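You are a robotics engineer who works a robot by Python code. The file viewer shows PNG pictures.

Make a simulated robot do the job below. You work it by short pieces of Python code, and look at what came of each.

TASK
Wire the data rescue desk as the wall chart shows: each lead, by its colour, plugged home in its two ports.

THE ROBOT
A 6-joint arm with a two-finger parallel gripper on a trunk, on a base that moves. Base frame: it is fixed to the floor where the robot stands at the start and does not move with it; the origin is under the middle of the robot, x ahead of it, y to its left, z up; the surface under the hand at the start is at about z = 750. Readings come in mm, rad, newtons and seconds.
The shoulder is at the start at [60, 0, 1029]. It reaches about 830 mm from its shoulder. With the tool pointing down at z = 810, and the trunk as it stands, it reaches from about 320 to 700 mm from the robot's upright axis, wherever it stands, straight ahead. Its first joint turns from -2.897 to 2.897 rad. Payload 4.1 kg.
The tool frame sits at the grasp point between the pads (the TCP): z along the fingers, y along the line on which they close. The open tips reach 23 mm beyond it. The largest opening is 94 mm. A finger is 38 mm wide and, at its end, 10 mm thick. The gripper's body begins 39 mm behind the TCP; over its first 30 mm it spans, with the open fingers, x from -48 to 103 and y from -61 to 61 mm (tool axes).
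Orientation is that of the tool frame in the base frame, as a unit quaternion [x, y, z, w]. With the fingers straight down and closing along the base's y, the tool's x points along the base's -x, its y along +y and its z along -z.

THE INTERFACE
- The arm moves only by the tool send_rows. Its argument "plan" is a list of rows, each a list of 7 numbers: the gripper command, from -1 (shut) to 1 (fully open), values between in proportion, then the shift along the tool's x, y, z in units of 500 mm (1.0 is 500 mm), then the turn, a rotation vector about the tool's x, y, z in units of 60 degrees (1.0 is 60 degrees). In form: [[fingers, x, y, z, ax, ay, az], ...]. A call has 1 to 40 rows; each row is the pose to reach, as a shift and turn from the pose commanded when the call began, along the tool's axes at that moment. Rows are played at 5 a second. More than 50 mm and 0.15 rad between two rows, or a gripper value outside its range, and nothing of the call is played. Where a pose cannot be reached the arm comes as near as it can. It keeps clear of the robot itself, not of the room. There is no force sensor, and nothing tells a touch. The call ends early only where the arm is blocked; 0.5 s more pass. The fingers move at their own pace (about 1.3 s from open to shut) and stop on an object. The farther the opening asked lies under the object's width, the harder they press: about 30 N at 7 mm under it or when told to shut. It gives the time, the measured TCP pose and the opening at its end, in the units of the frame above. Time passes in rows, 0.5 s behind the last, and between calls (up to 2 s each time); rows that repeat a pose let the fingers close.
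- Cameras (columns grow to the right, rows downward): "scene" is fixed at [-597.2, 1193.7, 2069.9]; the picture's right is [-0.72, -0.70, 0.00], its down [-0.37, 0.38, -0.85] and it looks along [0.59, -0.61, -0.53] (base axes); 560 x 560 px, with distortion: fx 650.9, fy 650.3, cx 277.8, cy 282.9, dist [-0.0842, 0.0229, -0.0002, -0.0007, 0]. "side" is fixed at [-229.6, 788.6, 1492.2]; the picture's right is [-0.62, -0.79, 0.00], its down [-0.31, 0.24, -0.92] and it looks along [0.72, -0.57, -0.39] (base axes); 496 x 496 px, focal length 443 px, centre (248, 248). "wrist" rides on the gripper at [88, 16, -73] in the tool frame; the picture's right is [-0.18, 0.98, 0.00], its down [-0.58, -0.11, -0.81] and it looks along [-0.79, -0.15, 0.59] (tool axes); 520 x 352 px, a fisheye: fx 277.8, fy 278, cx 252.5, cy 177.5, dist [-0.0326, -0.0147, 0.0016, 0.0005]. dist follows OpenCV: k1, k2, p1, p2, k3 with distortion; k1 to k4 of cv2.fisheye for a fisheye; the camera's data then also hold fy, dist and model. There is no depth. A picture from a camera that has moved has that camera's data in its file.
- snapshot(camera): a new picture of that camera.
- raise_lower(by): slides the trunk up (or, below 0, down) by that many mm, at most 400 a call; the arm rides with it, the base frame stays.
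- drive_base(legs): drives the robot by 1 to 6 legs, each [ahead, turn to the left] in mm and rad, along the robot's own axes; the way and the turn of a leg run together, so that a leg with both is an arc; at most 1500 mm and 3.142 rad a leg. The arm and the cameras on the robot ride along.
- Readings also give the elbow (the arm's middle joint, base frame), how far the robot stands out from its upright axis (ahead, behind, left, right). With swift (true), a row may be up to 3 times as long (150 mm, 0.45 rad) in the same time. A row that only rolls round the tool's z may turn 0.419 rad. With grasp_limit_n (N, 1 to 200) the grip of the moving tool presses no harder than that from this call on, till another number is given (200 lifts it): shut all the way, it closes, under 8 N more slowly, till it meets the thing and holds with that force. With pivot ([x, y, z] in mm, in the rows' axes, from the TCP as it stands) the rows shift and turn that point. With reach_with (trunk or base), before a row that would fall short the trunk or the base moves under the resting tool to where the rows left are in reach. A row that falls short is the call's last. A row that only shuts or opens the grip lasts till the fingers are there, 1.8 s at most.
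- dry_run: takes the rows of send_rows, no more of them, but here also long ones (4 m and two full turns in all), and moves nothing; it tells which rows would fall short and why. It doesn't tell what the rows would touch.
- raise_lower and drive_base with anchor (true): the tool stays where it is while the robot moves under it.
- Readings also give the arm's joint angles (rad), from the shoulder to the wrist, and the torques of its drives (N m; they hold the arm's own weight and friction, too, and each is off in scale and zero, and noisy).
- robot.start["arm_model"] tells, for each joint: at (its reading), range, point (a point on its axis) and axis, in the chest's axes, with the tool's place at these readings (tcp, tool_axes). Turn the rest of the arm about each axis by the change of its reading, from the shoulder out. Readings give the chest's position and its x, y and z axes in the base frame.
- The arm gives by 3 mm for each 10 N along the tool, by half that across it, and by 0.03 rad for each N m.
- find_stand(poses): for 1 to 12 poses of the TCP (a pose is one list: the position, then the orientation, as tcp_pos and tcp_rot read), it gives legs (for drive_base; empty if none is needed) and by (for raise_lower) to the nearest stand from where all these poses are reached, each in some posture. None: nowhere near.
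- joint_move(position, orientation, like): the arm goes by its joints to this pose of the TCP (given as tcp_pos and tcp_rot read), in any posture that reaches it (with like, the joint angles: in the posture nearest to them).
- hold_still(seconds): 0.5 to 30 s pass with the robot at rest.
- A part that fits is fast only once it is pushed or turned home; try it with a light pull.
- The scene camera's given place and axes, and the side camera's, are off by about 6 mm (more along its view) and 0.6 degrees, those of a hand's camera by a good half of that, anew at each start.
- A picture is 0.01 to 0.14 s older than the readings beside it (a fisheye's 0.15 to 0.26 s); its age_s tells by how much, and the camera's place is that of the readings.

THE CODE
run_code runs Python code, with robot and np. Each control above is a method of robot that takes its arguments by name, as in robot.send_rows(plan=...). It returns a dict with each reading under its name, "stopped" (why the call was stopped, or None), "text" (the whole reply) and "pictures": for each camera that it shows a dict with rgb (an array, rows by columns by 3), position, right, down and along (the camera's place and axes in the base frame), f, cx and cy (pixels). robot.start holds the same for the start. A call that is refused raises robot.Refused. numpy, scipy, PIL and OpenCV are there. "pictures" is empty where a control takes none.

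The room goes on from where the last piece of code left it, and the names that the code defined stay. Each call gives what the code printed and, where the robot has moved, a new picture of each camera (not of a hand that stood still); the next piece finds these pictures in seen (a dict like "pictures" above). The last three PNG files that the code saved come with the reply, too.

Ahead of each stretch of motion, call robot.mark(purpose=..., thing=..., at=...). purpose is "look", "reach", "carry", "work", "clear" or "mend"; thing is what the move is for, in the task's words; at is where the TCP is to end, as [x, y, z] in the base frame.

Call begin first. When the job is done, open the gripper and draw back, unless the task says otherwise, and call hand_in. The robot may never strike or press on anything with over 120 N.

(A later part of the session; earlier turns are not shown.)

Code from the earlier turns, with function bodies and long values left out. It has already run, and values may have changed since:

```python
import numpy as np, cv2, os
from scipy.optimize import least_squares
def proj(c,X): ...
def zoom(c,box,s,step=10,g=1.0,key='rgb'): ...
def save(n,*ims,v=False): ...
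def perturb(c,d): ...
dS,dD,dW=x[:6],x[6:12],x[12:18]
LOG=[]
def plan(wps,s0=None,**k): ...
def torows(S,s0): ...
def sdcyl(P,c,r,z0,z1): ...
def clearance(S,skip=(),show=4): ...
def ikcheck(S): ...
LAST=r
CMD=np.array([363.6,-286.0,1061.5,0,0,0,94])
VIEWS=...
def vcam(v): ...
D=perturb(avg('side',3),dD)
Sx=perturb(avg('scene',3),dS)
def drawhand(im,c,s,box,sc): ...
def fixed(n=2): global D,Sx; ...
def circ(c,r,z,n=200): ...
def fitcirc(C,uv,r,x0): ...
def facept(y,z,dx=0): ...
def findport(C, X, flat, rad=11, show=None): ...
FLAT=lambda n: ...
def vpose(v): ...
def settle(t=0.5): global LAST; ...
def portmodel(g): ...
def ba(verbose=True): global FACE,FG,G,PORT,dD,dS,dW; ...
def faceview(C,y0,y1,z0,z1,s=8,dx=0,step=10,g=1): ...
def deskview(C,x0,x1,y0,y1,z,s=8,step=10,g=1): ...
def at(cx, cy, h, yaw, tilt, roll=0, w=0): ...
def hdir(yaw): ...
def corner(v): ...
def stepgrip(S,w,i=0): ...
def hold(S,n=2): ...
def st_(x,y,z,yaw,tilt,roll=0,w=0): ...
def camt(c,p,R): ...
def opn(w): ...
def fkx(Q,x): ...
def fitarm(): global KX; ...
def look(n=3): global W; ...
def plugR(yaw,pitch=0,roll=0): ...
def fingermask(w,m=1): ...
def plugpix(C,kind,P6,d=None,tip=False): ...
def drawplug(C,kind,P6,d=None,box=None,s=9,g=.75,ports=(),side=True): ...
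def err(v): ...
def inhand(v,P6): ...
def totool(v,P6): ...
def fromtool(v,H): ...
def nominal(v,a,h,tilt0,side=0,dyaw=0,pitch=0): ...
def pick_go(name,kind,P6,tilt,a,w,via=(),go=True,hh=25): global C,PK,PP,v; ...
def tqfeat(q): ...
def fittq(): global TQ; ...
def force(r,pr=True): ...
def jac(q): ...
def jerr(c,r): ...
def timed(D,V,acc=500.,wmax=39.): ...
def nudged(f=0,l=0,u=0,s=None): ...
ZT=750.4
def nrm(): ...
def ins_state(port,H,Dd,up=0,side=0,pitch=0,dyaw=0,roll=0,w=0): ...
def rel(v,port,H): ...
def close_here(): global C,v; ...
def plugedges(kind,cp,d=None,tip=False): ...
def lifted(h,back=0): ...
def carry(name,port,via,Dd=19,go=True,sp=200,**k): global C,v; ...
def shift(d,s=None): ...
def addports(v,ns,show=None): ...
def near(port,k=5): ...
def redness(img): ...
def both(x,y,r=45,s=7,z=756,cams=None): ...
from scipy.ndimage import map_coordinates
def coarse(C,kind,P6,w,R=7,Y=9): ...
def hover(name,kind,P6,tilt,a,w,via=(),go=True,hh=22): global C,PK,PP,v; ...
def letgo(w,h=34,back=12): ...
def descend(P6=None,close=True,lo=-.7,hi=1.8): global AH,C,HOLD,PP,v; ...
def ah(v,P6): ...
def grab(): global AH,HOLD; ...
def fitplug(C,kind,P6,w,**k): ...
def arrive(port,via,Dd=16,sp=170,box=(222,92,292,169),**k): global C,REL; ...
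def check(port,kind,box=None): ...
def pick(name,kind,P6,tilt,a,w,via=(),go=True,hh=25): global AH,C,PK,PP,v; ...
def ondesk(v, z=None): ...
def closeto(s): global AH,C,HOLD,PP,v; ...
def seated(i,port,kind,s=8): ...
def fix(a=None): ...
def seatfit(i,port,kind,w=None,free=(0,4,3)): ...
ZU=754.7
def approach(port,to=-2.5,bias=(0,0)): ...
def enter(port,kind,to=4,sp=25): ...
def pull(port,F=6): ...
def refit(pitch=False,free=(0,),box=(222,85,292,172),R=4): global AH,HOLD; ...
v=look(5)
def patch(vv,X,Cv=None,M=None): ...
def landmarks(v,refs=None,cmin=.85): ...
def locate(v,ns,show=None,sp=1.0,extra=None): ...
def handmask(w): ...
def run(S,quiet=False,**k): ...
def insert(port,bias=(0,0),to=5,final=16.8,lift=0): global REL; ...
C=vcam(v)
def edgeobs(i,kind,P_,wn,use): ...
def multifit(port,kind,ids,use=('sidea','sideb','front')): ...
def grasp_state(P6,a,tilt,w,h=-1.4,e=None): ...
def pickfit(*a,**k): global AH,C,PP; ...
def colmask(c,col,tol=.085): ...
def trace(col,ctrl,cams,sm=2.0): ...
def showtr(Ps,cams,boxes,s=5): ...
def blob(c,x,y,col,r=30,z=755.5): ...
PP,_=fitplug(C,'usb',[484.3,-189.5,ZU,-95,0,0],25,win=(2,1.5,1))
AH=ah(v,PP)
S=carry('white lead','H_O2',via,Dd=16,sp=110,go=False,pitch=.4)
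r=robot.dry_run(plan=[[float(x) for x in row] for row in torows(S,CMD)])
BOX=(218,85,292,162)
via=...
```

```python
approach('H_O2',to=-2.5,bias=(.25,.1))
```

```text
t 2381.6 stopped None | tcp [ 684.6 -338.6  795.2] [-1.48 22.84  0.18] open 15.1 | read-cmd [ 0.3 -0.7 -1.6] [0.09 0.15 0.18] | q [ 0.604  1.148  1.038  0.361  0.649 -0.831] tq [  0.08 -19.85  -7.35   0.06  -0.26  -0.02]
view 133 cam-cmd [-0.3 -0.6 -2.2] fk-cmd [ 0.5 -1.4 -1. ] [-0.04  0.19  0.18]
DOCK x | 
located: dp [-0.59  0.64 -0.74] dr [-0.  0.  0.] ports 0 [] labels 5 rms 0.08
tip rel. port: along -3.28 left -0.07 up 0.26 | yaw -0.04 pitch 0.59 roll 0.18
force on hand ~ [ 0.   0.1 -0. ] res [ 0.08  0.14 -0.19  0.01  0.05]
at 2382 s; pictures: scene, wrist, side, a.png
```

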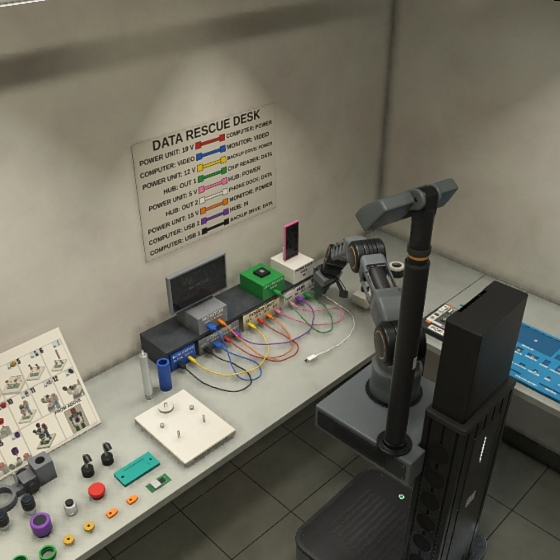

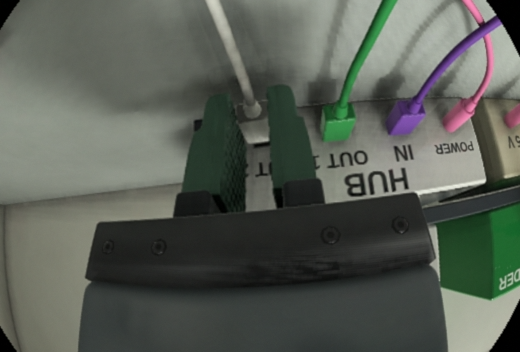

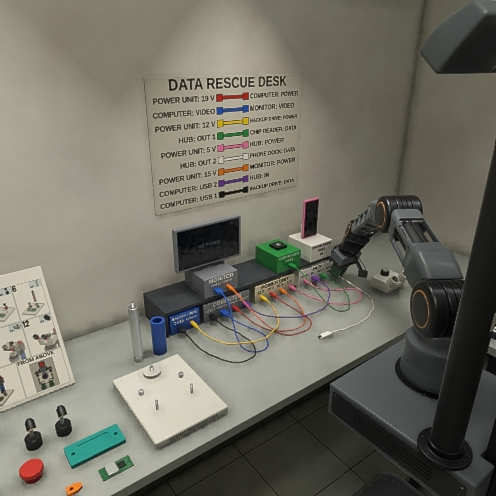

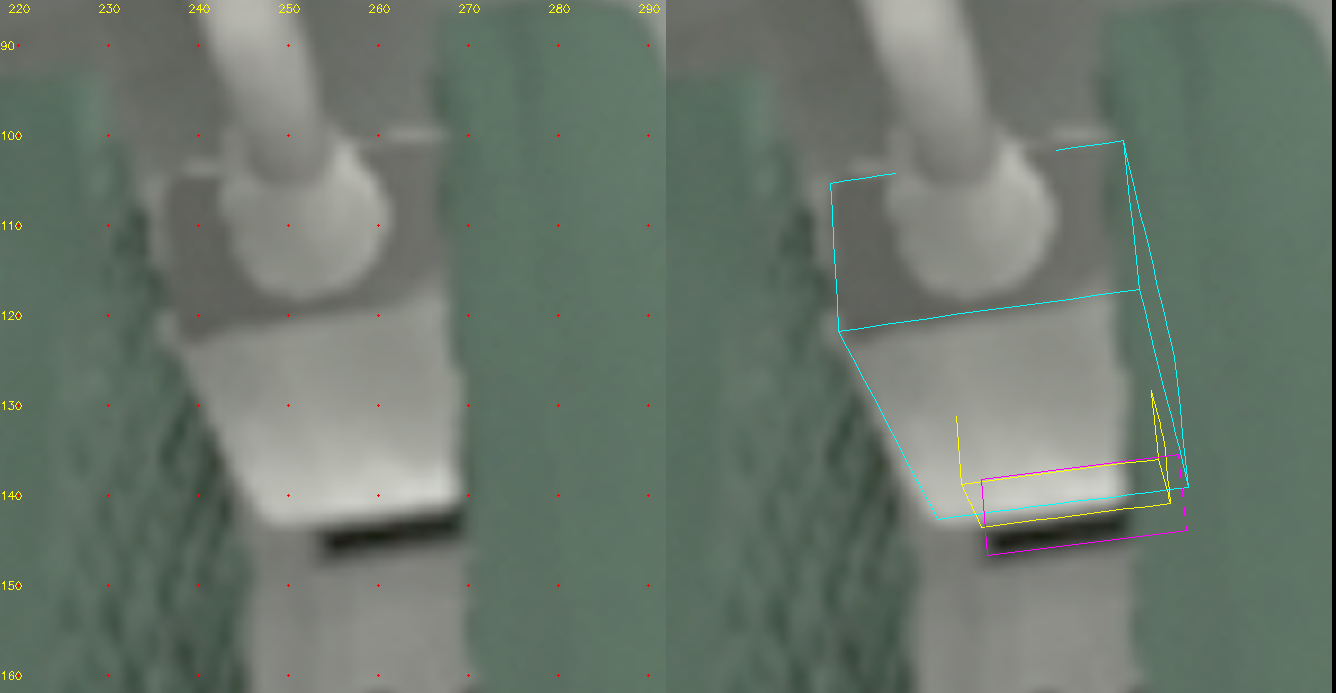

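```python
insert('H_O2',bias=(.2,.15),to=4.5,final=17)
fixed(3); save('b.png',*both(600,-290,r=140,s=2.6,z=753))
```

```text
t 2383.2 stopped None | tcp [ 690.9 -338.2  795.5] [-1.57 22.48  0.31] open 14.7 | read-cmd [-1.2 -0.4 -1.2] [ 0.   -0.21  0.31] | q [ 0.595  1.175  0.983  0.339  0.679 -0.801] tq [ -1.06 -21.17  -8.58   0.39  -0.92  -0.03]
view 134 cam-cmd [-0.4 -0.5 -2. ] fk-cmd [ 0.4 -0.5 -1.1] [ 0.09 -0.2   0.26]
DOCK x | 
located: dp [-0.34  0.   -0.16] dr [-0.  0.  0.] ports 0 [] labels 5 rms 0.11
tip rel. port: along 4.52 left 0.55 up 0.31 | yaw 0.09 pitch 0.2 roll 0.26
force on hand ~ [-4.6  0.8  0. ] res [-1.06 -0.98 -1.33  0.34 -0.61]
t 2384.7 stopped None | tcp [ 698.5 -339.9  796.7] [-1.42 21.56  0.5 ] open 14.7 | read-cmd [-6.1 -1.7  0. ] [ 0.15 -1.13  0.5 ] | q [ 0.588  1.213  0.906  0.311  0.73  -0.764] tq [ -4.82 -23.3  -12.65   1.46  -3.38   0.07]
view 135 cam-cmd [-6.6  0.5 -1.2] fk-cmd [-4.8 -0.4 -1.9] [ 0.17 -1.12  0.63]
DOCK x | 
located: dp [-1.12  0.15  0.75] dr [-0.   -0.    0.01] ports 0 [] labels 6 rms 0.36
tip rel. port: along 10.63 left 0.81 up -0.2 | yaw 0.18 pitch -0.71 roll 0.63
force on hand ~ [-22.6   4.7   3.3] res [-4.82 -2.87 -5.3   1.41 -3.08]
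t 2386.0 stopped None | tcp [ 696.2 -338.8  795.9] [-1.51 23.07  0.07] open 14.7 | read-cmd [ 2.1 -0.9 -0.8] [0.07 0.38 0.07] | q [ 0.593  1.189  0.96   0.346  0.681 -0.803] tq [  2.46 -19.07  -6.39  -0.43   0.29  -0.04]
view 136 cam-cmd [ 3.  -0.9 -2.2] fk-cmd [ 2.7 -0.8 -2. ] [0.12 0.34 0.3 ]
DOCK x | 
located: dp [ 0.27 -0.06  0.25] dr [-0. -0. -0.] ports 0 [] labels 5 rms 0.12
tip rel. port: along 9.72 left 0.32 up 0.2 | yaw 0.12 pitch 0.74 roll 0.29
force on hand ~ [ 5.6  0.9 -0.1] res [ 2.46  1.21  0.91 -0.48  0.61]
CAME OUT?
at 2386 s; pictures: scene, wrist, side, b.png
```

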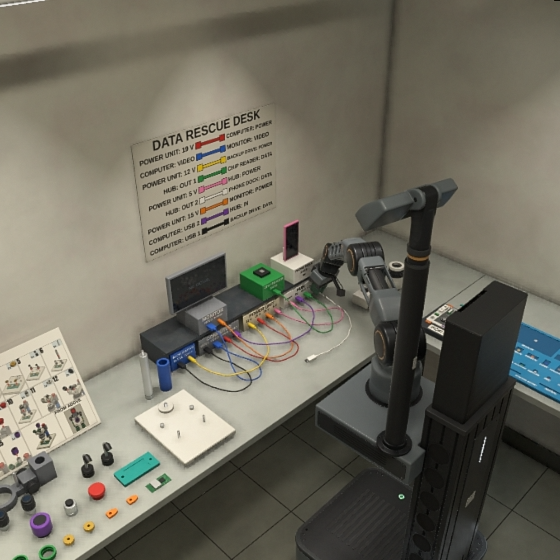

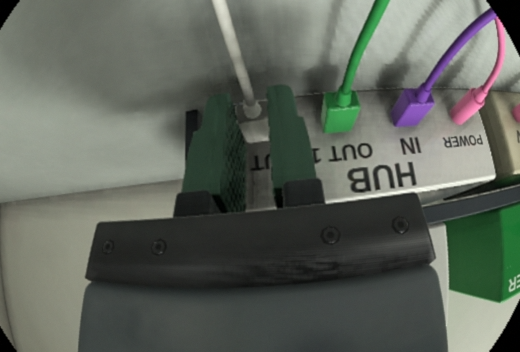

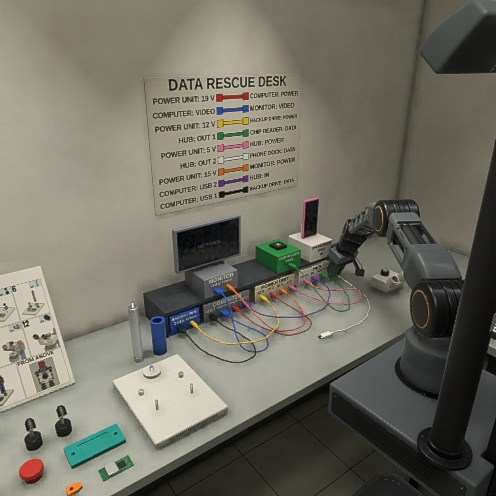

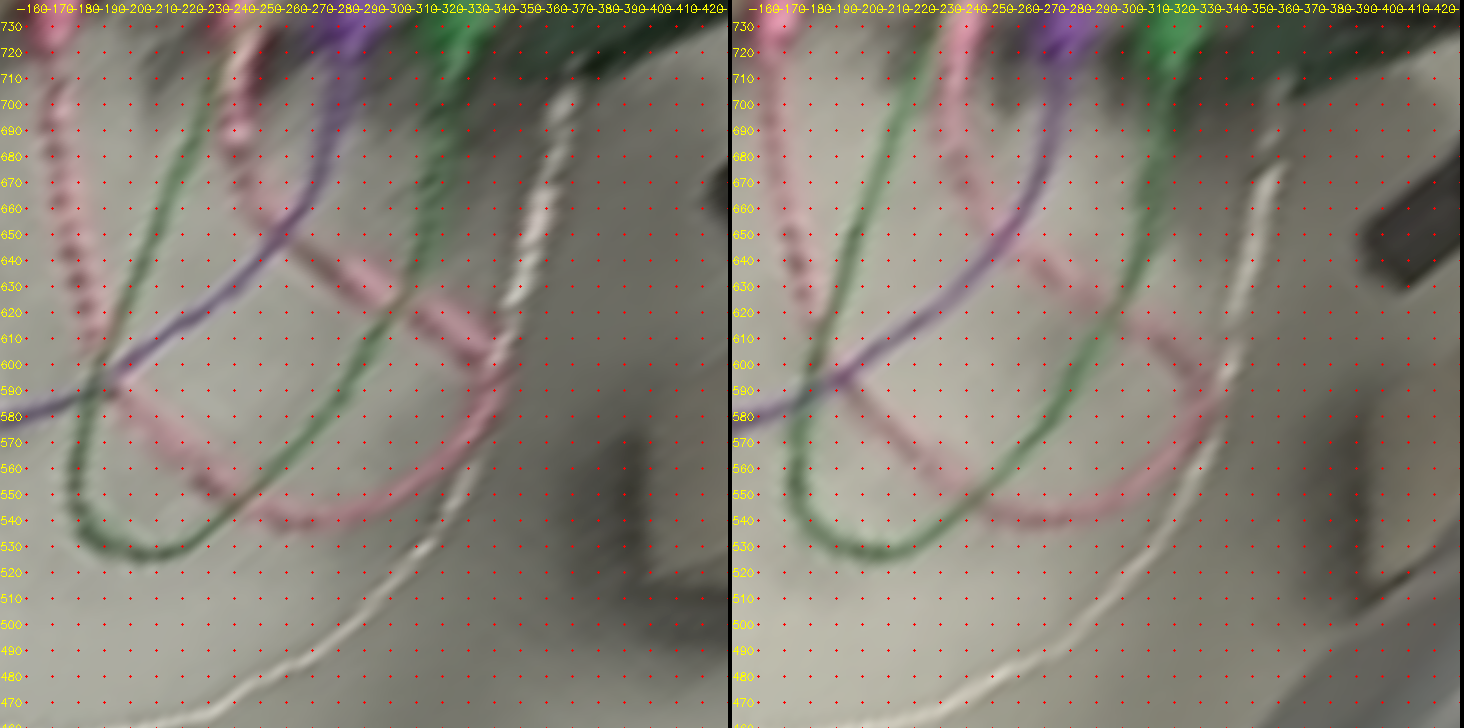

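```python
save('a.png',*[zoom(VIEWS[k]['c'],(228,92,282,178),8,10,.6) for k in (133,134,135,136)])
def ncc(i,j,box):
    a=VIEWS[i]['c']['rgbf'].mean(2).astype(np.float32); b=VIEWS[j]['c']['rgbf'].mean(2).astype(np.float32); x0,y0,x1,y1=box; s=8
    A=cv2.resize(a[y0:y1,x0:x1],None,fx=s,fy=s,interpolation=cv2.INTER_CUBIC); B=cv2.resize(b[y0-6:y1+6,x0-6:x1+6],None,fx=s,fy=s,interpolation=cv2.INTER_CUBIC)
    m=cv2.matchTemplate(B,A,cv2.TM_CCOEFF_NORMED); _,mx,_,l=cv2.minMaxLoc(m); return np.round(np.array(l)/s-6,2),round(mx,3)
for i,j in ((133,135),(135,136),(133,136)): print(i,j,'plug rear',ncc(i,j,(240,100,264,126)))
print('label',ncc(135,136,(250,154,272,175)), 'ref H_O1',ncc(121,122,(250,154,272,175)),'ref H_IN',ncc(115,116,(250,154,272,175)))
for k in (133,134,135,136): seatfit(k,'H_O1','usb')
```

```text
133 135 plug rear (array([-0.12,  0.12]), 0.969)
135 136 plug rear (array([0., 0.]), 0.978)
133 136 plug rear (array([0.  , 0.12]), 0.967)
label (array([-0.12,  0.5 ]), 0.98) ref H_O1 (array([-0.12,  0.38]), 0.986) ref H_IN (array([-0.12,  0.25]), 0.991)
plug [ 728.84 -298.71  771.31   -1.23    1.75    0.  ] {} {'rear': (12, -0.04), 'front': (12, -0.08), 'sidea': (12, -0.04), 'posta': (3, 0.15), 'lowa': (12, -0.11), 'fposta': (4, 0.16), 'bottoma': (2, -0.02), 'sideb': (12, 0.21), 'postb': (4, 0.05), 'bottomb': (3, -0.55)}
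    133 H_O1 gap -0.34 dz 0.0 yaw 0.3 pitch 1.7
plug [ 729.37 -298.71  771.31   -1.51    1.94    0.  ] {} {'rear': (12, 0.04), 'front': (12, -0.03), 'sidea': (12, -0.23), 'posta': (4, -0.03), 'lowa': (12, 0.01), 'fposta': (4, 0.13), 'bottoma': (3, -0.05), 'sideb': (12, 0.24), 'postb': (4, 0.0), 'bottomb': (3, 0.06)}
    134 H_O1 gap -0.87 dz 0.0 yaw 0.1 pitch 1.9
plug [ 728.92 -298.71  771.31   -2.11    1.61    0.  ] {} {'rear': (12, 0.08), 'front': (12, 0.01), 'sidea': (12, -0.26), 'posta': (4, -0.05), 'lowa': (12, 0.27), 'fposta': (4, 0.4), 'bottoma': (3, -0.18), 'sideb': (12, 0.16), 'postb': (4, -0.12), 'bottomb': (3, -0.04)}
    135 H_O1 gap -0.43 dz 0.0 yaw -0.5 pitch 1.6
plug [ 728.55 -298.71  771.31   -1.14    1.77    0.  ] {} {'rear': (12, 0.02), 'front': (12, -0.06), 'sidea': (12, -0.22), 'posta': (4, -0.01), 'lowa': (12, -0.03), 'fposta': (3, 0.0), 'bottoma': (3, -0.11), 'sideb': (12, 0.17), 'postb': (4, 0.04), 'bottomb': (3, -0.06)}
    136 H_O1 gap -0.05 dz 0.0 yaw 0.4 pitch 1.8
at 2386 s; pictures: a.png
```

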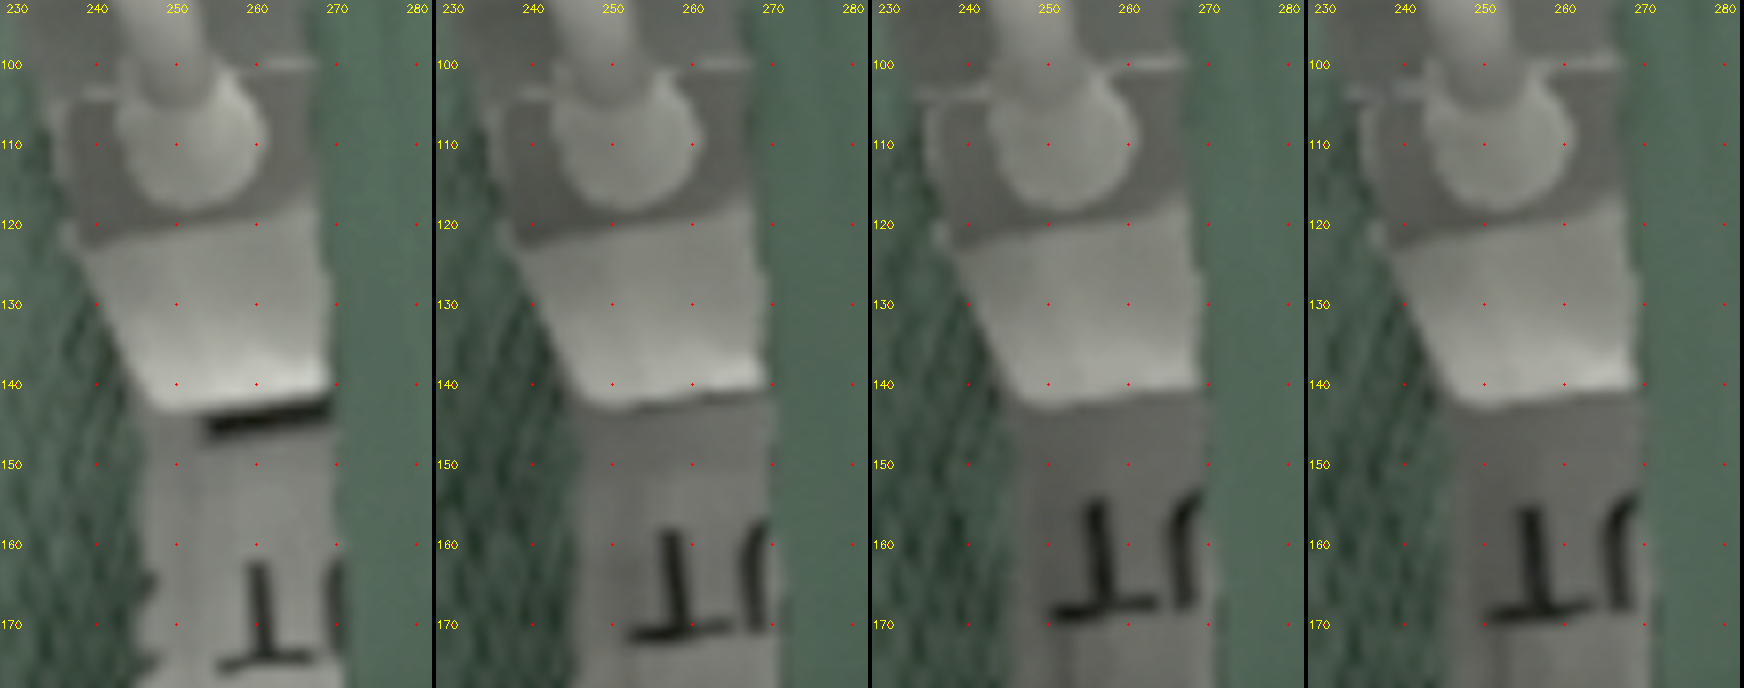

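```python
for i in (1,2,3,4,5): force(LOG[i][1])
cams=[D,Sx,vcam(VIEWS[130]),vcam(VIEWS[131])]
PKc=trace((230,110,160),[(695,-216,771),(660,-220,768),(625,-240,772),(595,-265,785),(565,-285,785),(538,-270,765),(545,-230,755),(590,-190,753),(640,-165,757),(695,-148,770)],cams)
GRc=trace((30,150,60),[(692,-298,770),(655,-292,768),(615,-280,775),(580,-260,775),(545,-235,762),(525,-200,755),(545,-172,760),(595,-160,785),(645,-150,825),(695,-144,852)],cams)
print(np.round(PKc[::4]).tolist()); print(np.round(GRc[::4]).tolist())
ims=showtr([PKc,GRc],cams[:3],[(285,258,385,330),(270,280,370,352),(325,80,520,220)],s=7)
save('a.png',ims[0],ims[1]); save('b.png',ims[2])
```

```text
force on hand ~ [ 0.6 -0.6 -0.3] res [-0.16 -0.02  0.22 -0.03  0.08]
force on hand ~ [-0.7  1.3 -2.6] res [ 0.4  -1.62 -1.41 -0.09 -0.3 ]
force on hand ~ [ 0.3 -0.2  0.3] res [-0.06  0.24  0.19 -0.11  0.09]
force on hand ~ [ 0.4 -0.5 -4.4] res [ 0.05 -3.17 -1.32  0.14 -0.28]
force on hand ~ [ 0.3  0.  -3.8] res [ 0.3  -2.6  -1.56  0.22 -0.24]
[[695.0, -216.0, 771.0], [688.0, -219.0, 768.0], [672.0, -226.0, 766.0], [651.0, -236.0, 764.0], [630.0, -248.0, 765.0], [612.0, -262.0, 768.0], [595.0, -277.0, 772.0], [580.0, -293.0, 774.0], [565.0, -304.0, 773.0], [551.0, -302.0, 768.0], [542.0, -288.0, 760.0], [539.0, -270.0, 755.0], [543.0, -252.0, 753.0], [553.0, -237.0, 753.0], [566.0, -224.0, 752.0], [582.0, -213.0, 751.0], [598.0, -202.0, 752.0], [613.0, -189.0, 755.0], [628.0, -176.0, 759.0], [643.0, -164.0, 764.0], [658.0, -155.0, 768.0], [674.0, -149.0, 770.0], [691.0, -147.0, 770.0]]
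[[692.0, -298.0, 770.0], [722.0, -301.0, 767.0], [706.0, -299.0, 769.0], [666.0, -294.0, 770.0], [619.0, -287.0, 769.0], [583.0, -280.0, 763.0], [561.0, -270.0, 754.0], [548.0, -257.0, 750.0], [539.0, -240.0, 751.0], [533.0, -222.0, 753.0], [528.0, -207.0, 756.0], [526.0, -196.0, 757.0], [527.0, -189.0, 757.0], [531.0, -185.0, 756.0], [538.0, -182.0, 756.0], [553.0, -179.0, 762.0], [577.0, -172.0, 777.0], [613.0, -161.0, 804.0], [653.0, -148.0, 835.0], [690.0, -137.0, 863.0], [716.0, -130.0, 882.0], [723.0, -129.0, 884.0], [705.0, -140.0, 862.0]]
at 2386 s; pictures: a.png, b.png
```

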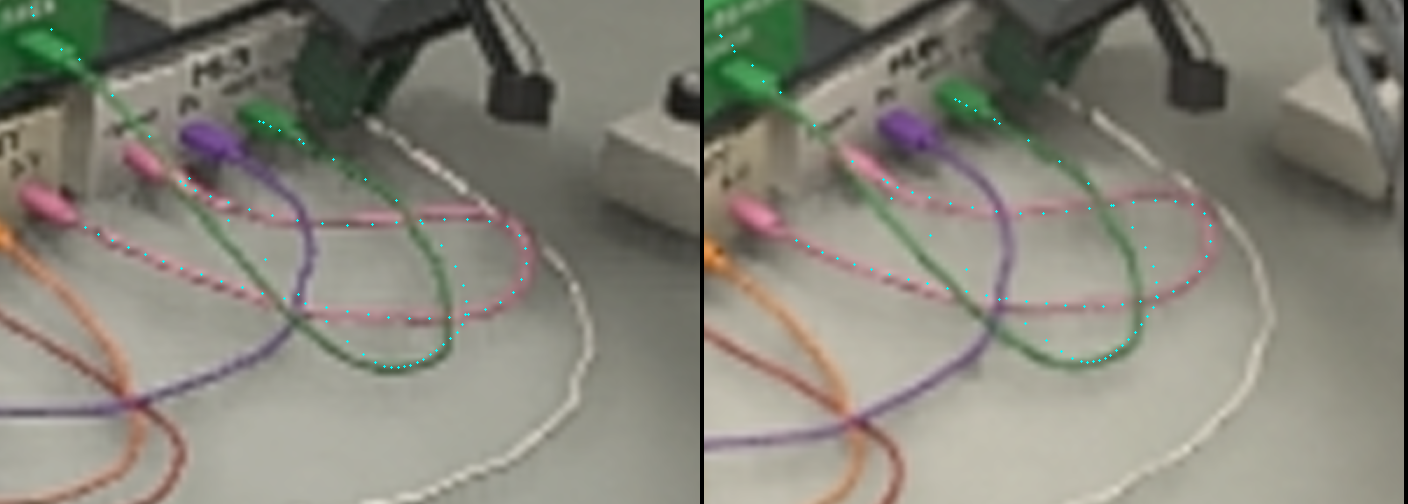

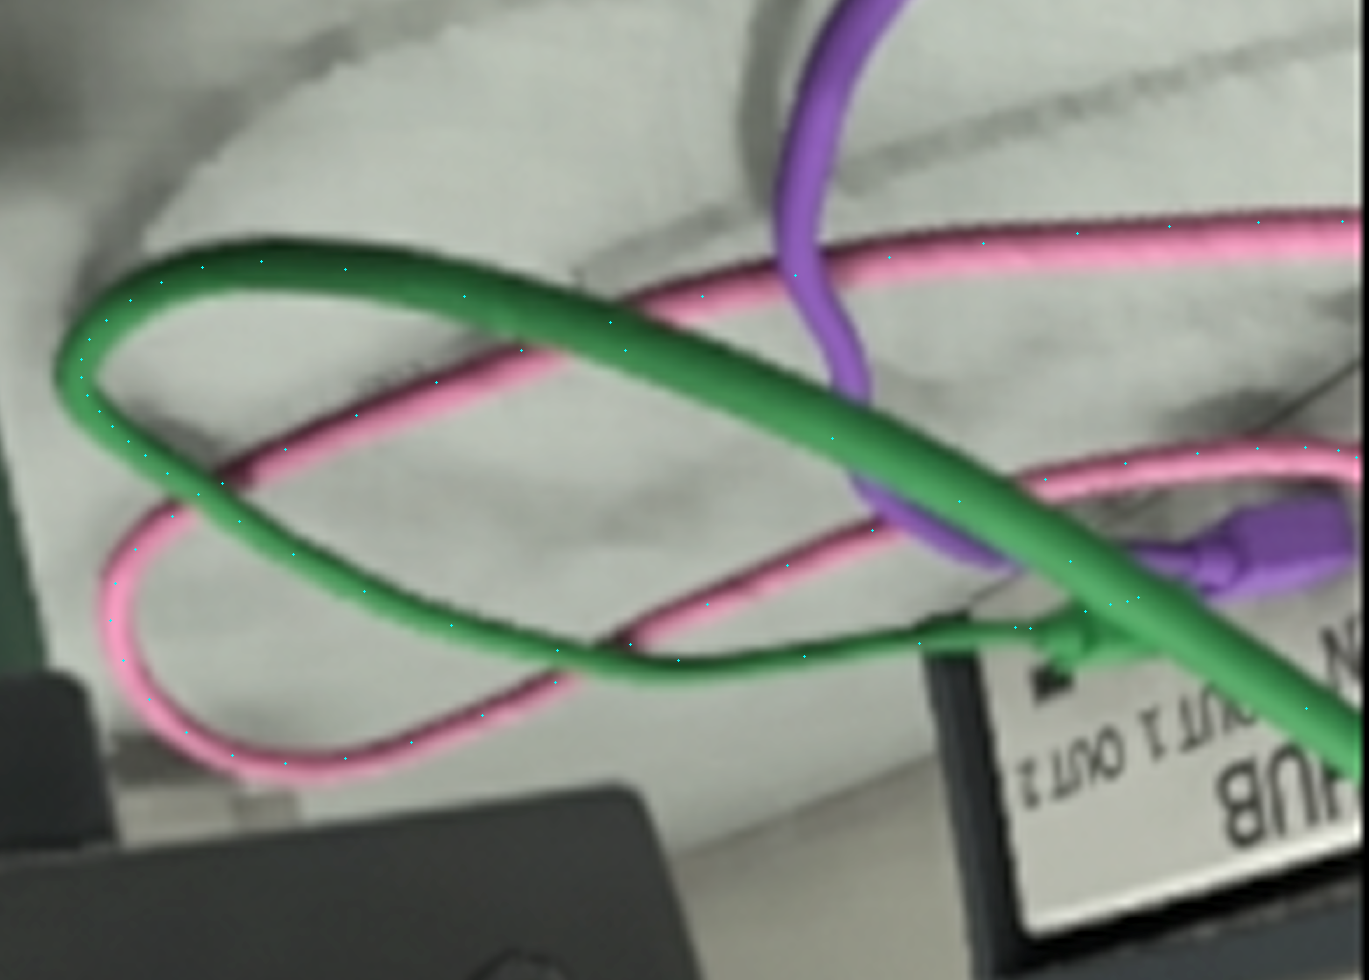

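```python
print([n for n in ('ray','unproj','backproj','rays','pix2ray','hit') if n in globals()])
def rayof(c,u):
    # numeric inverse of proj
    def mk(x): return c['position']+300*(c['along']+x[0]*c['right']+x[1]*c['down'])
    o=least_squares(lambda x:proj(c,mk(x)[None])[0]-u,[0,0]); d=mk(o.x)-c['position']; return d/np.linalg.norm(d)
Cw=vcam(VIEWS[136]); img=VIEWS[136]['c']['rgbf']
save('a.png',zoom(Cw,(190,0,450,120),5,10,.8)); save('b.png',zoom(D,(325,265,380,325),14,5,.9),zoom(Sx,(308,283,363,343),14,5,.9))
def ridge(c,m,pts):
    from scipy.interpolate import splprep,splev
    U=np.array(splev(np.linspace(0,1,60),splprep(np.array(pts,float).T,s=0,k=min(3,len(pts)-1))[0])).T; T=np.gradient(U,axis=0); T/=np.linalg.norm(T,axis=1,keepdims=True); N=np.c_[-T[:,1],T[:,0]]; t=np.arange(-2,2.01,.1)
    A=U[:,None]+t[None,:,None]*N[:,None]; g=map_coordinates(m,[A[...,1],A[...,0]],order=3); k=t[g.argmax(1)]; k=np.convolve(np.pad(k,4,'edge'),np.ones(9)/9,'valid'); return U+k[:,None]*N
```

```text
['ray']
at 2386 s; pictures: a.png, b.png
```

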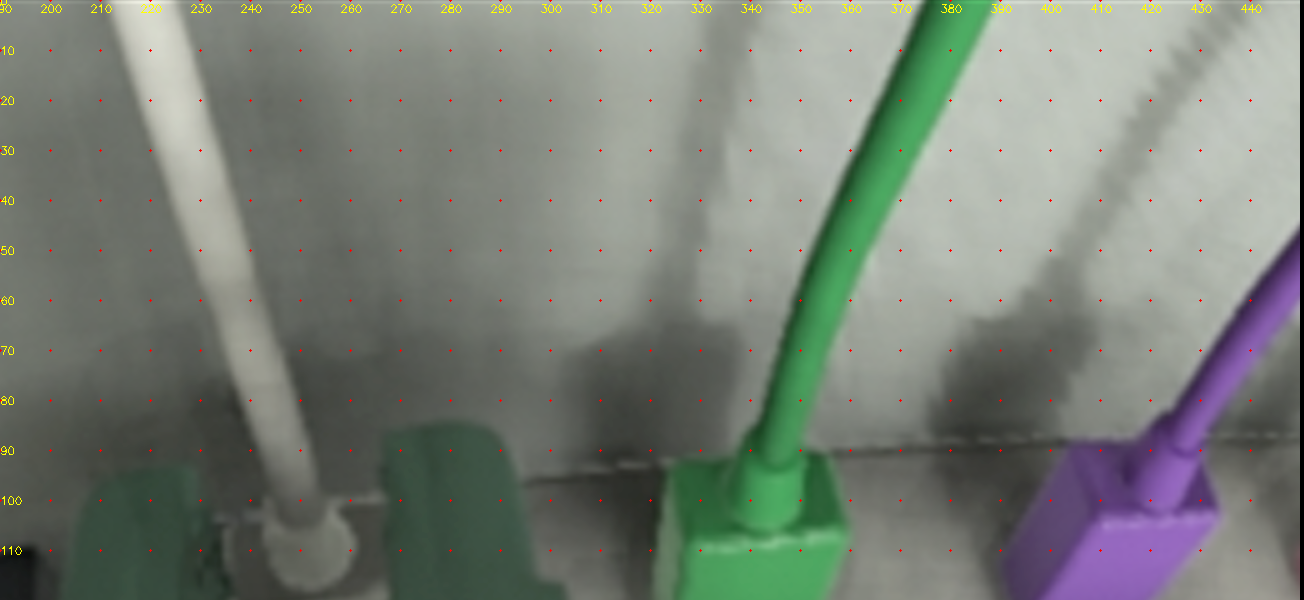

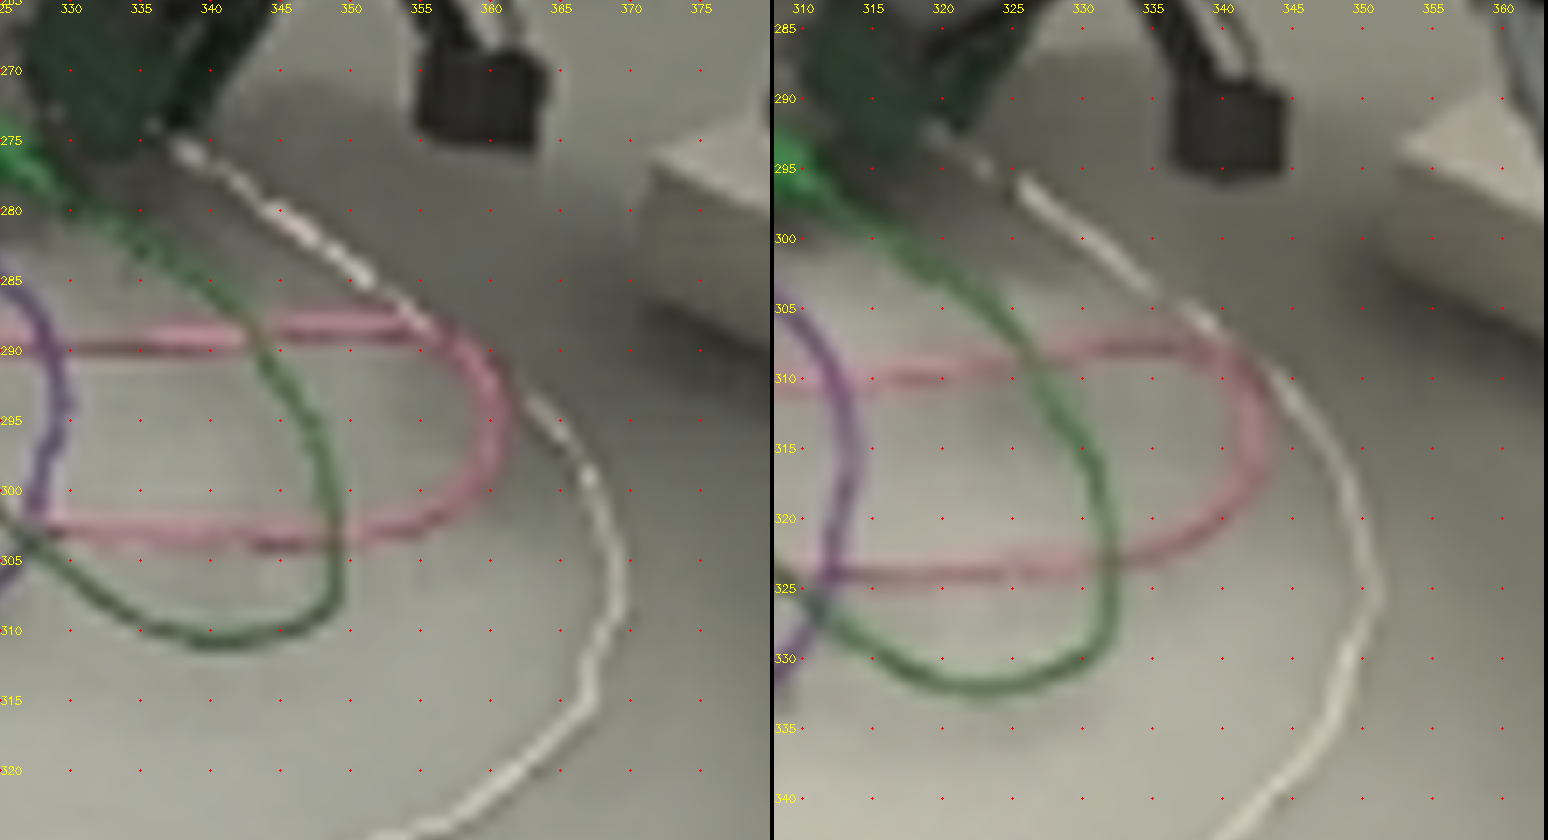

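```python
from scipy.interpolate import splprep,splev
def sp2(pts): return np.array(splev(np.linspace(0,1,300),splprep(np.array(pts,float).T,s=0)[0])).T
WD=sp2([(338,275.6),(345,280.5),(351,284.7),(355,288),(363,294),(367,299),(369,306),(367,314),(362,320)])
WS=sp2([(320,292.6),(326,296.5),(332,301.5),(339,306),(345,312),(349,318),(351,326),(348,334),(343,339)])
GD=sp2([(328,277.8),(334,281.7),(340,285.7),(343.5,289.5),(347,295),(349,302),(349,307)])
GS=sp2([(311,296.7),(317,300.5),(323,305),(326.5,309),(330,315),(332,322),(332,327)])
def meet(c,u,others):
    d=rayof(c,np.array(u,float)); t=np.arange(50,400,.25); Pp=c['position']+t[:,None]*d; Pp=Pp[Pp[:,2]>745]; out=[]
    for o,U in others:
        q=proj(o,Pp); e=np.linalg.norm(q[:,None]-U[None],axis=2).min(1); out.append(np.round(Pp[e.argmin()],1).tolist())
    return out
for i in (136,):
    for u in ((247.5,90),(239.5,65),(231,40),(225,20),(219,1)): print('white',u,meet(Cw,u,[(D,WD),(Sx,WS)]))
    for u in ((346.5,88),(354,60),(367,30),(381,1)): print('green',u,meet(Cw,u,[(D,GD),(Sx,GS)]))
C3=vcam(VIEWS[130])
for p in ((1000,637),(800,657),(680,670),(560,652),(450,625),(300,555),(200,490)):
    u=(325+p[0]/7,80+p[1]/7); print('green130',meet(C3,u,[(D,GD),(Sx,GS)]))
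def onz(c,u,z): d=rayof(c,np.array(u,float)); return c['position']+d*(z-c['position'][2])/d[2]
for z in (753,758,763):
    print(z,[np.round(onz(D,u,z)[:2]).tolist() for u in WD[::30]])
```

```text
white (247.5, 90) [[678.8, -336.8, 773.1], [677.2, -336.5, 774.1]]
white (239.5, 65) [[666.9, -336.8, 769.5], [663.3, -336.1, 772.3]]
white (231, 40) [[655.0, -336.7, 767.6], [653.2, -336.3, 769.3]]
white (225, 20) [[646.4, -336.3, 766.5], [645.6, -336.0, 767.4]]
white (219, 1) [[638.9, -335.9, 765.7], [639.3, -336.0, 765.1]]
green (346.5, 88) [[689.8, -297.1, 771.6], [691.1, -296.8, 770.8]]
green (354, 60) [[672.8, -295.5, 769.5], [672.2, -295.7, 769.9]]
green (367, 30) [[655.3, -293.1, 770.0], [655.1, -293.2, 770.1]]
green (381, 1) [[641.5, -290.7, 770.5], [641.6, -290.6, 770.3]]
green130 [[683.4, -295.6, 771.1], [683.2, -295.4, 771.1]]
green130 [[640.7, -290.3, 770.7], [640.6, -290.1, 770.8]]
green130 [[616.1, -281.9, 771.8], [615.8, -281.4, 771.8]]
green130 [[595.3, -274.0, 769.1], [595.0, -273.4, 769.2]]
green130 [[577.8, -265.3, 766.1], [577.3, -263.9, 766.4]]
green130 [[556.8, -251.7, 759.6], [556.4, -250.3, 760.0]]
green130 [[544.0, -239.7, 755.0], [543.7, -238.8, 755.3]]
753 [[703.0, -367.0], [673.0, -359.0], [644.0, -354.0], [616.0, -345.0], [588.0, -337.0], [561.0, -330.0], [533.0, -315.0], [505.0, -291.0], [482.0, -260.0], [466.0, -227.0]]
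758 [[696.0, -359.0], [666.0, -351.0], [638.0, -346.0], [610.0, -338.0], [582.0, -330.0], [556.0, -322.0], [528.0, -308.0], [500.0, -284.0], [477.0, -253.0], [461.0, -220.0]]
763 [[690.0, -351.0], [660.0, -344.0], [632.0, -338.0], [604.0, -330.0], [577.0, -322.0], [551.0, -315.0], [523.0, -300.0], [495.0, -276.0], [472.0, -246.0], [457.0, -213.0]]
at 2386 s; pictures: none, as the robot has not moved
```

```python
def drawtube(c,xy,box,s,z0=ZT,rings=((21,0),(21,12),(27,20),(32.5,61),(32.5,68),(27,98)),g=.8):
    im=zoom(c,box,s,0,g); raw=im.copy(); a=np.linspace(0,2*np.pi,60)
    for r,h in rings:
        e=proj(c,np.c_[xy[0]+r*np.cos(a),xy[1]+r*np.sin(a),np.full(60,z0+h)]); cv2.polylines(im,[np.round((e-box[:2])*s).astype(np.int32)],False,(0,255,255),1)
    return raw,im
save('a.png',*drawtube(vcam(VIEWS[117]),(529,-582.5),(385,140,475,265),6))
save('b.png',*drawtube(vcam(VIEWS[2]),(606,-271),(170,0,380,230),3.5))
save('c.png',*drawtube(Sx,(529,-582.5),(375,250,420,305),12),*drawtube(perturb(dict(robot.start['pictures']['side']),dD),(606,-271),(322,250,362,302),10))
```

```text
at 2386 s; pictures: a.png, b.png, c.png
```

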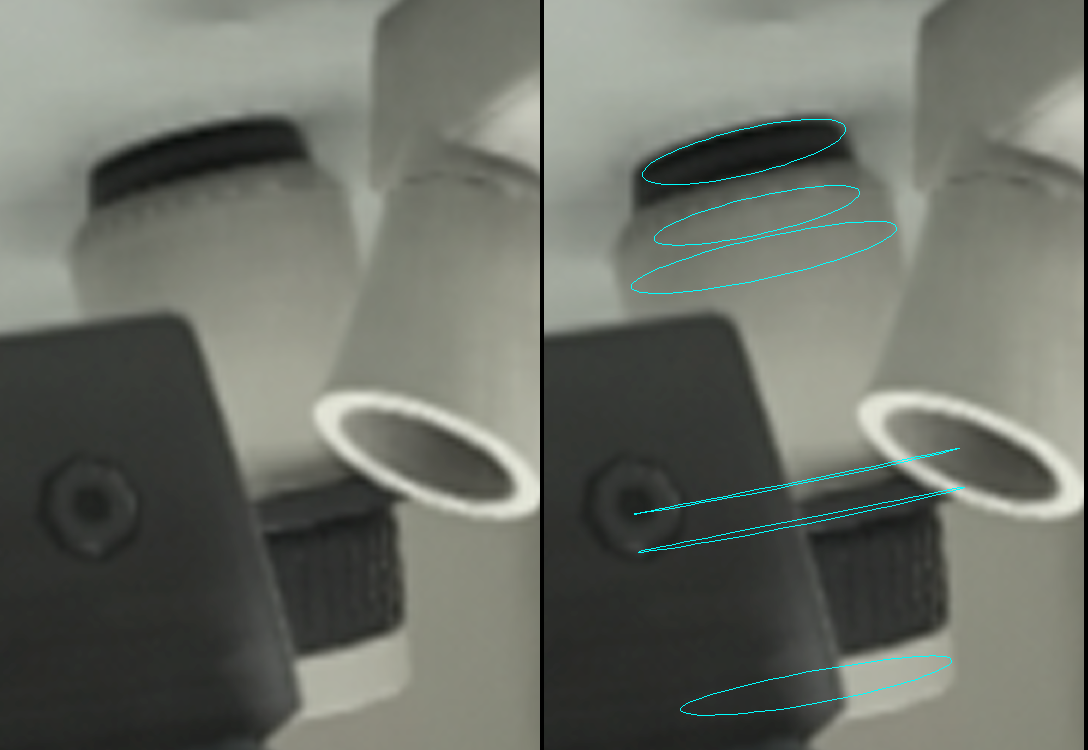

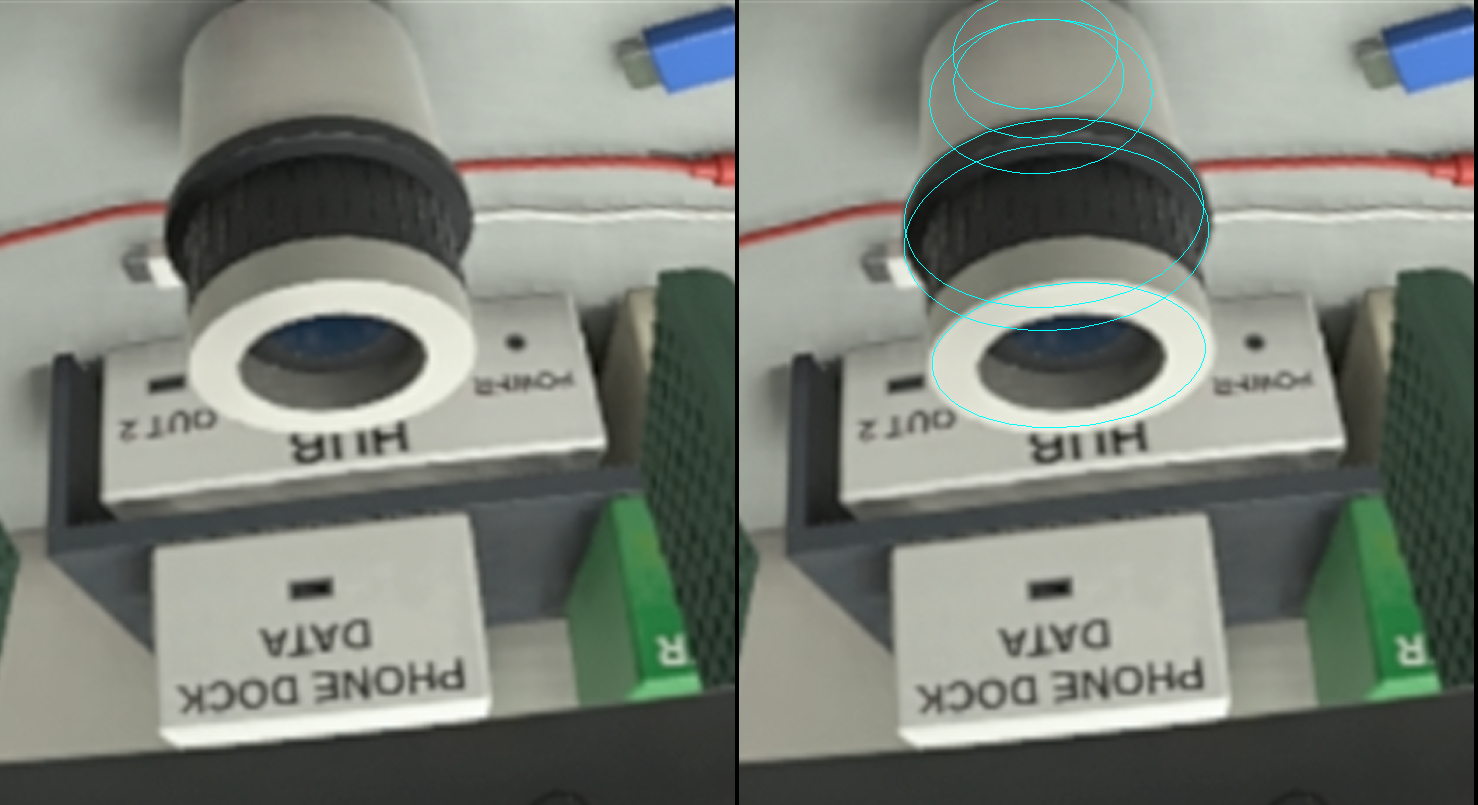

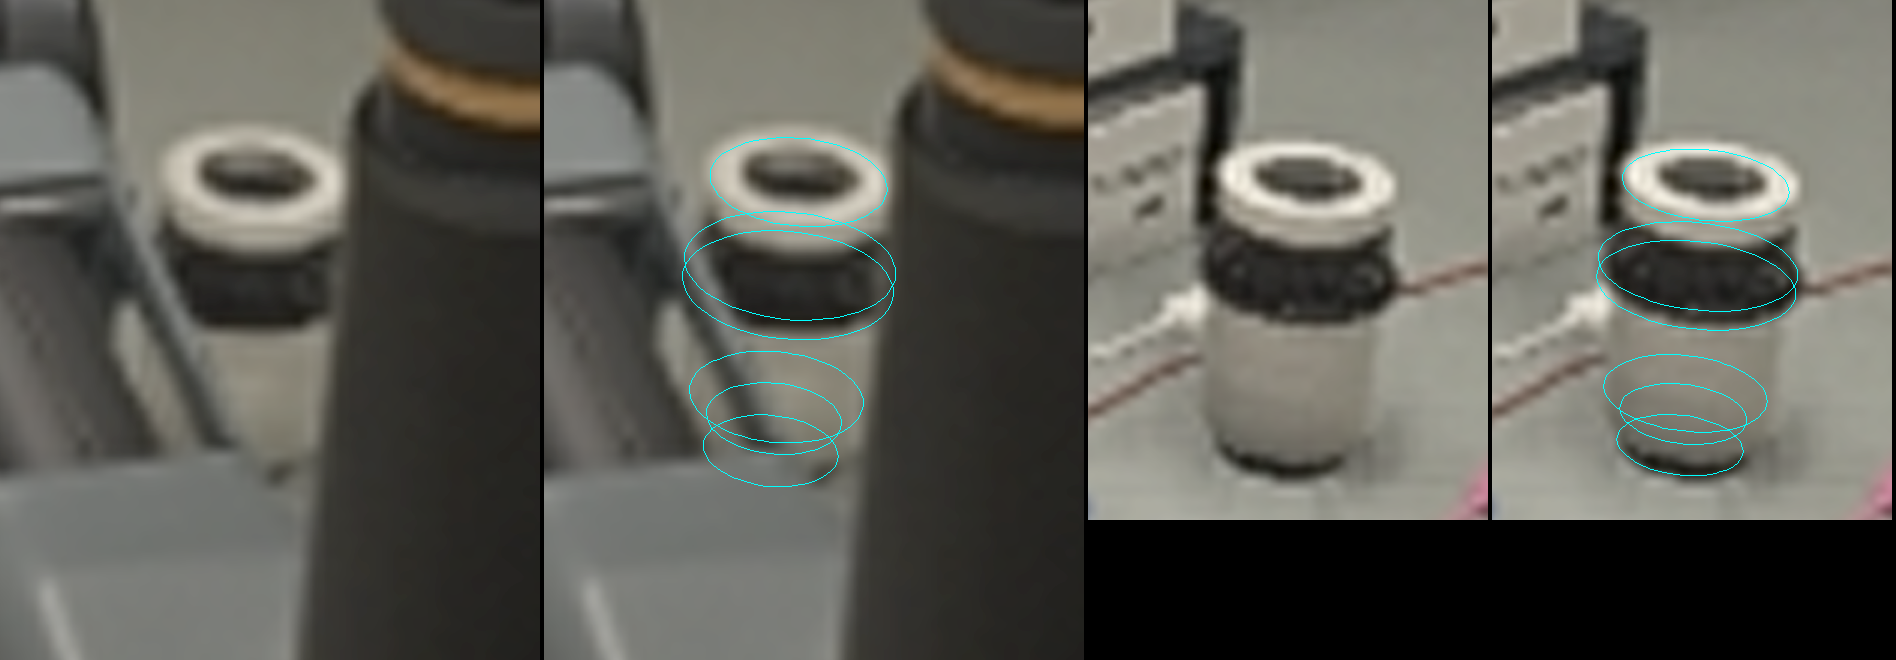

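```python
c0=CMD.copy(); l=lifted(50,10); l[6]=24; CMD[6]=24
def tubereach(l):
    S=plan([(l,110,14),(st_(645,-385,905,-14,27,0,50),200,50),(st_(540,-545,915,-35,30,0,86),200,30),(st_(527,-580,885,-35,30,0,86),130,15),(st_(530,-582,831,-35,30,0,86),70,0)])
    return S
S=tubereach(l); clearance(S,skip=('table',),show=6); ikcheck(S)
CMD[:]=c0
print(np.round(S))
r=robot.dry_run(plan=[[float(x) for x in row] for row in torows(S,CMD)]); print(r['text'][:400])
```

```text
clear: [(('rail', 'tube'), 7.1, 15), (('finger', 'lower'), 8.6, 0), (('finger', 'tube'), 9.5, 11), (('bulge', 'dock'), 10.9, 0), (('finger', 'shelf'), 11.0, 1), (('cam', 'bino'), 17.2, 15)] rows 16
ik err 0.0 qmin [ 0.59  0.88  0.78  0.29  0.64 -0.79] qmax [ 1.01  1.24  1.21  0.34  0.71 -0.55] maxstep [0.06 0.08 0.1  0.01 0.03 0.05]
[[ 692. -338.  806.   -2.   23.    0.   24.]
 [ 688. -338.  826.   -2.   23.    0.   24.]
 [ 682. -341.  849.   -2.   23.    0.   26.]
 [ 665. -361.  876.   -8.   25.    0.   37.]
 [ 645. -387.  897.  -13.   27.    0.   48.]
 [ 624. -417.  907.  -18.   28.    0.   57.]
 [ 603. -449.  909.  -22.   28.    0.   64.]
 [ 582. -481.  911.  -27.   29.    0.   72.]
 [ 561. -513.  913.  -31.   29.    0.   79.]
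 [ 542. -543.  911.  -34.   30.    0.   85.]
 [ 532. -565.  898.  -35.   30.    0.   86.]
 [ 528. -578.  881.  -35.   30.    0.   86.]
 [ 528. -581.  866.  -35.   30.    0.   86.]
 [ 529. -581.  853.  -35.   30.    0.   86.]
 [ 530. -582.  840.  -35.   30.    0.   86.]
 [ 530. -582.  831.  -35.   30.    0.   86.]]
every row is in reach
at 2386 s; pictures: scene, wrist, side
```

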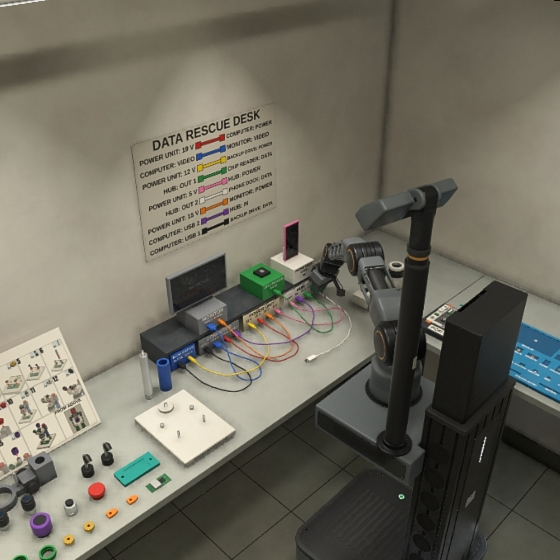

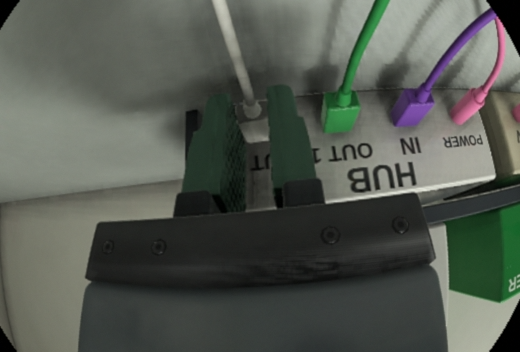

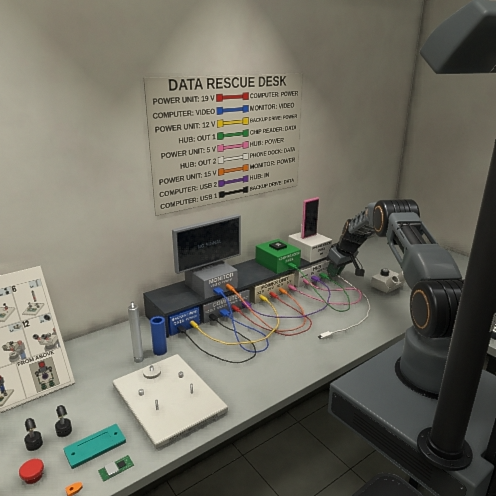

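```python
l=letgo(24,50,10)[0]
S=tubereach(l); S[:2,6]=24; S[2:,6]=86; clearance(S,skip=('table',),show=6)
robot.mark(purpose='reach',thing='lens tube (moved aside earlier)',at=[530,-582,831])
run(S,quiet=True); settle(); v=look(); force(LAST)
save('a.png',zoom(VIEWS[4]['c'],(0,0,520,352),1.5,0,.8),zoom(v['c'],(0,0,520,352),1.5,0,.8))
fixed(2); save('b.png',zoom(D,(285,240,440,345),8,0,.9))
```

```text
clear: [(('rail', 'tube'), 7.1, 15), (('finger', 'lower'), 8.6, 0), (('finger', 'tube'), 9.5, 11), (('bulge', 'dock'), 10.9, 0), (('finger', 'shelf'), 11.0, 1), (('cam', 'bino'), 17.2, 15)] rows 16
t 2391.2 stopped None | tcp [ 531.9 -583.5  828.8] [-34.94  29.9   -0.07] open 86.0 | read-cmd [ 1.9 -1.5 -2.2] [ 0.06 -0.1  -0.07] | q [ 1.012  1.253  0.754  0.319  0.674 -0.606] tq [ 1.000e-01 -2.125e+01 -7.800e+00  5.000e-02 -4.400e-01 -2.000e-02]
view 137 cam-cmd [ 1.6 -1.9 -1.3] fk-cmd [ 1.4 -1.4 -2.1] [ 0.06 -0.07  0.14]
force on hand ~ [ 0.5 -0.7 -0.4] res [ 0.1  -0.2   0.2   0.06  0.07]
at 2391 s; pictures: scene, wrist, side, a.png, b.png
```

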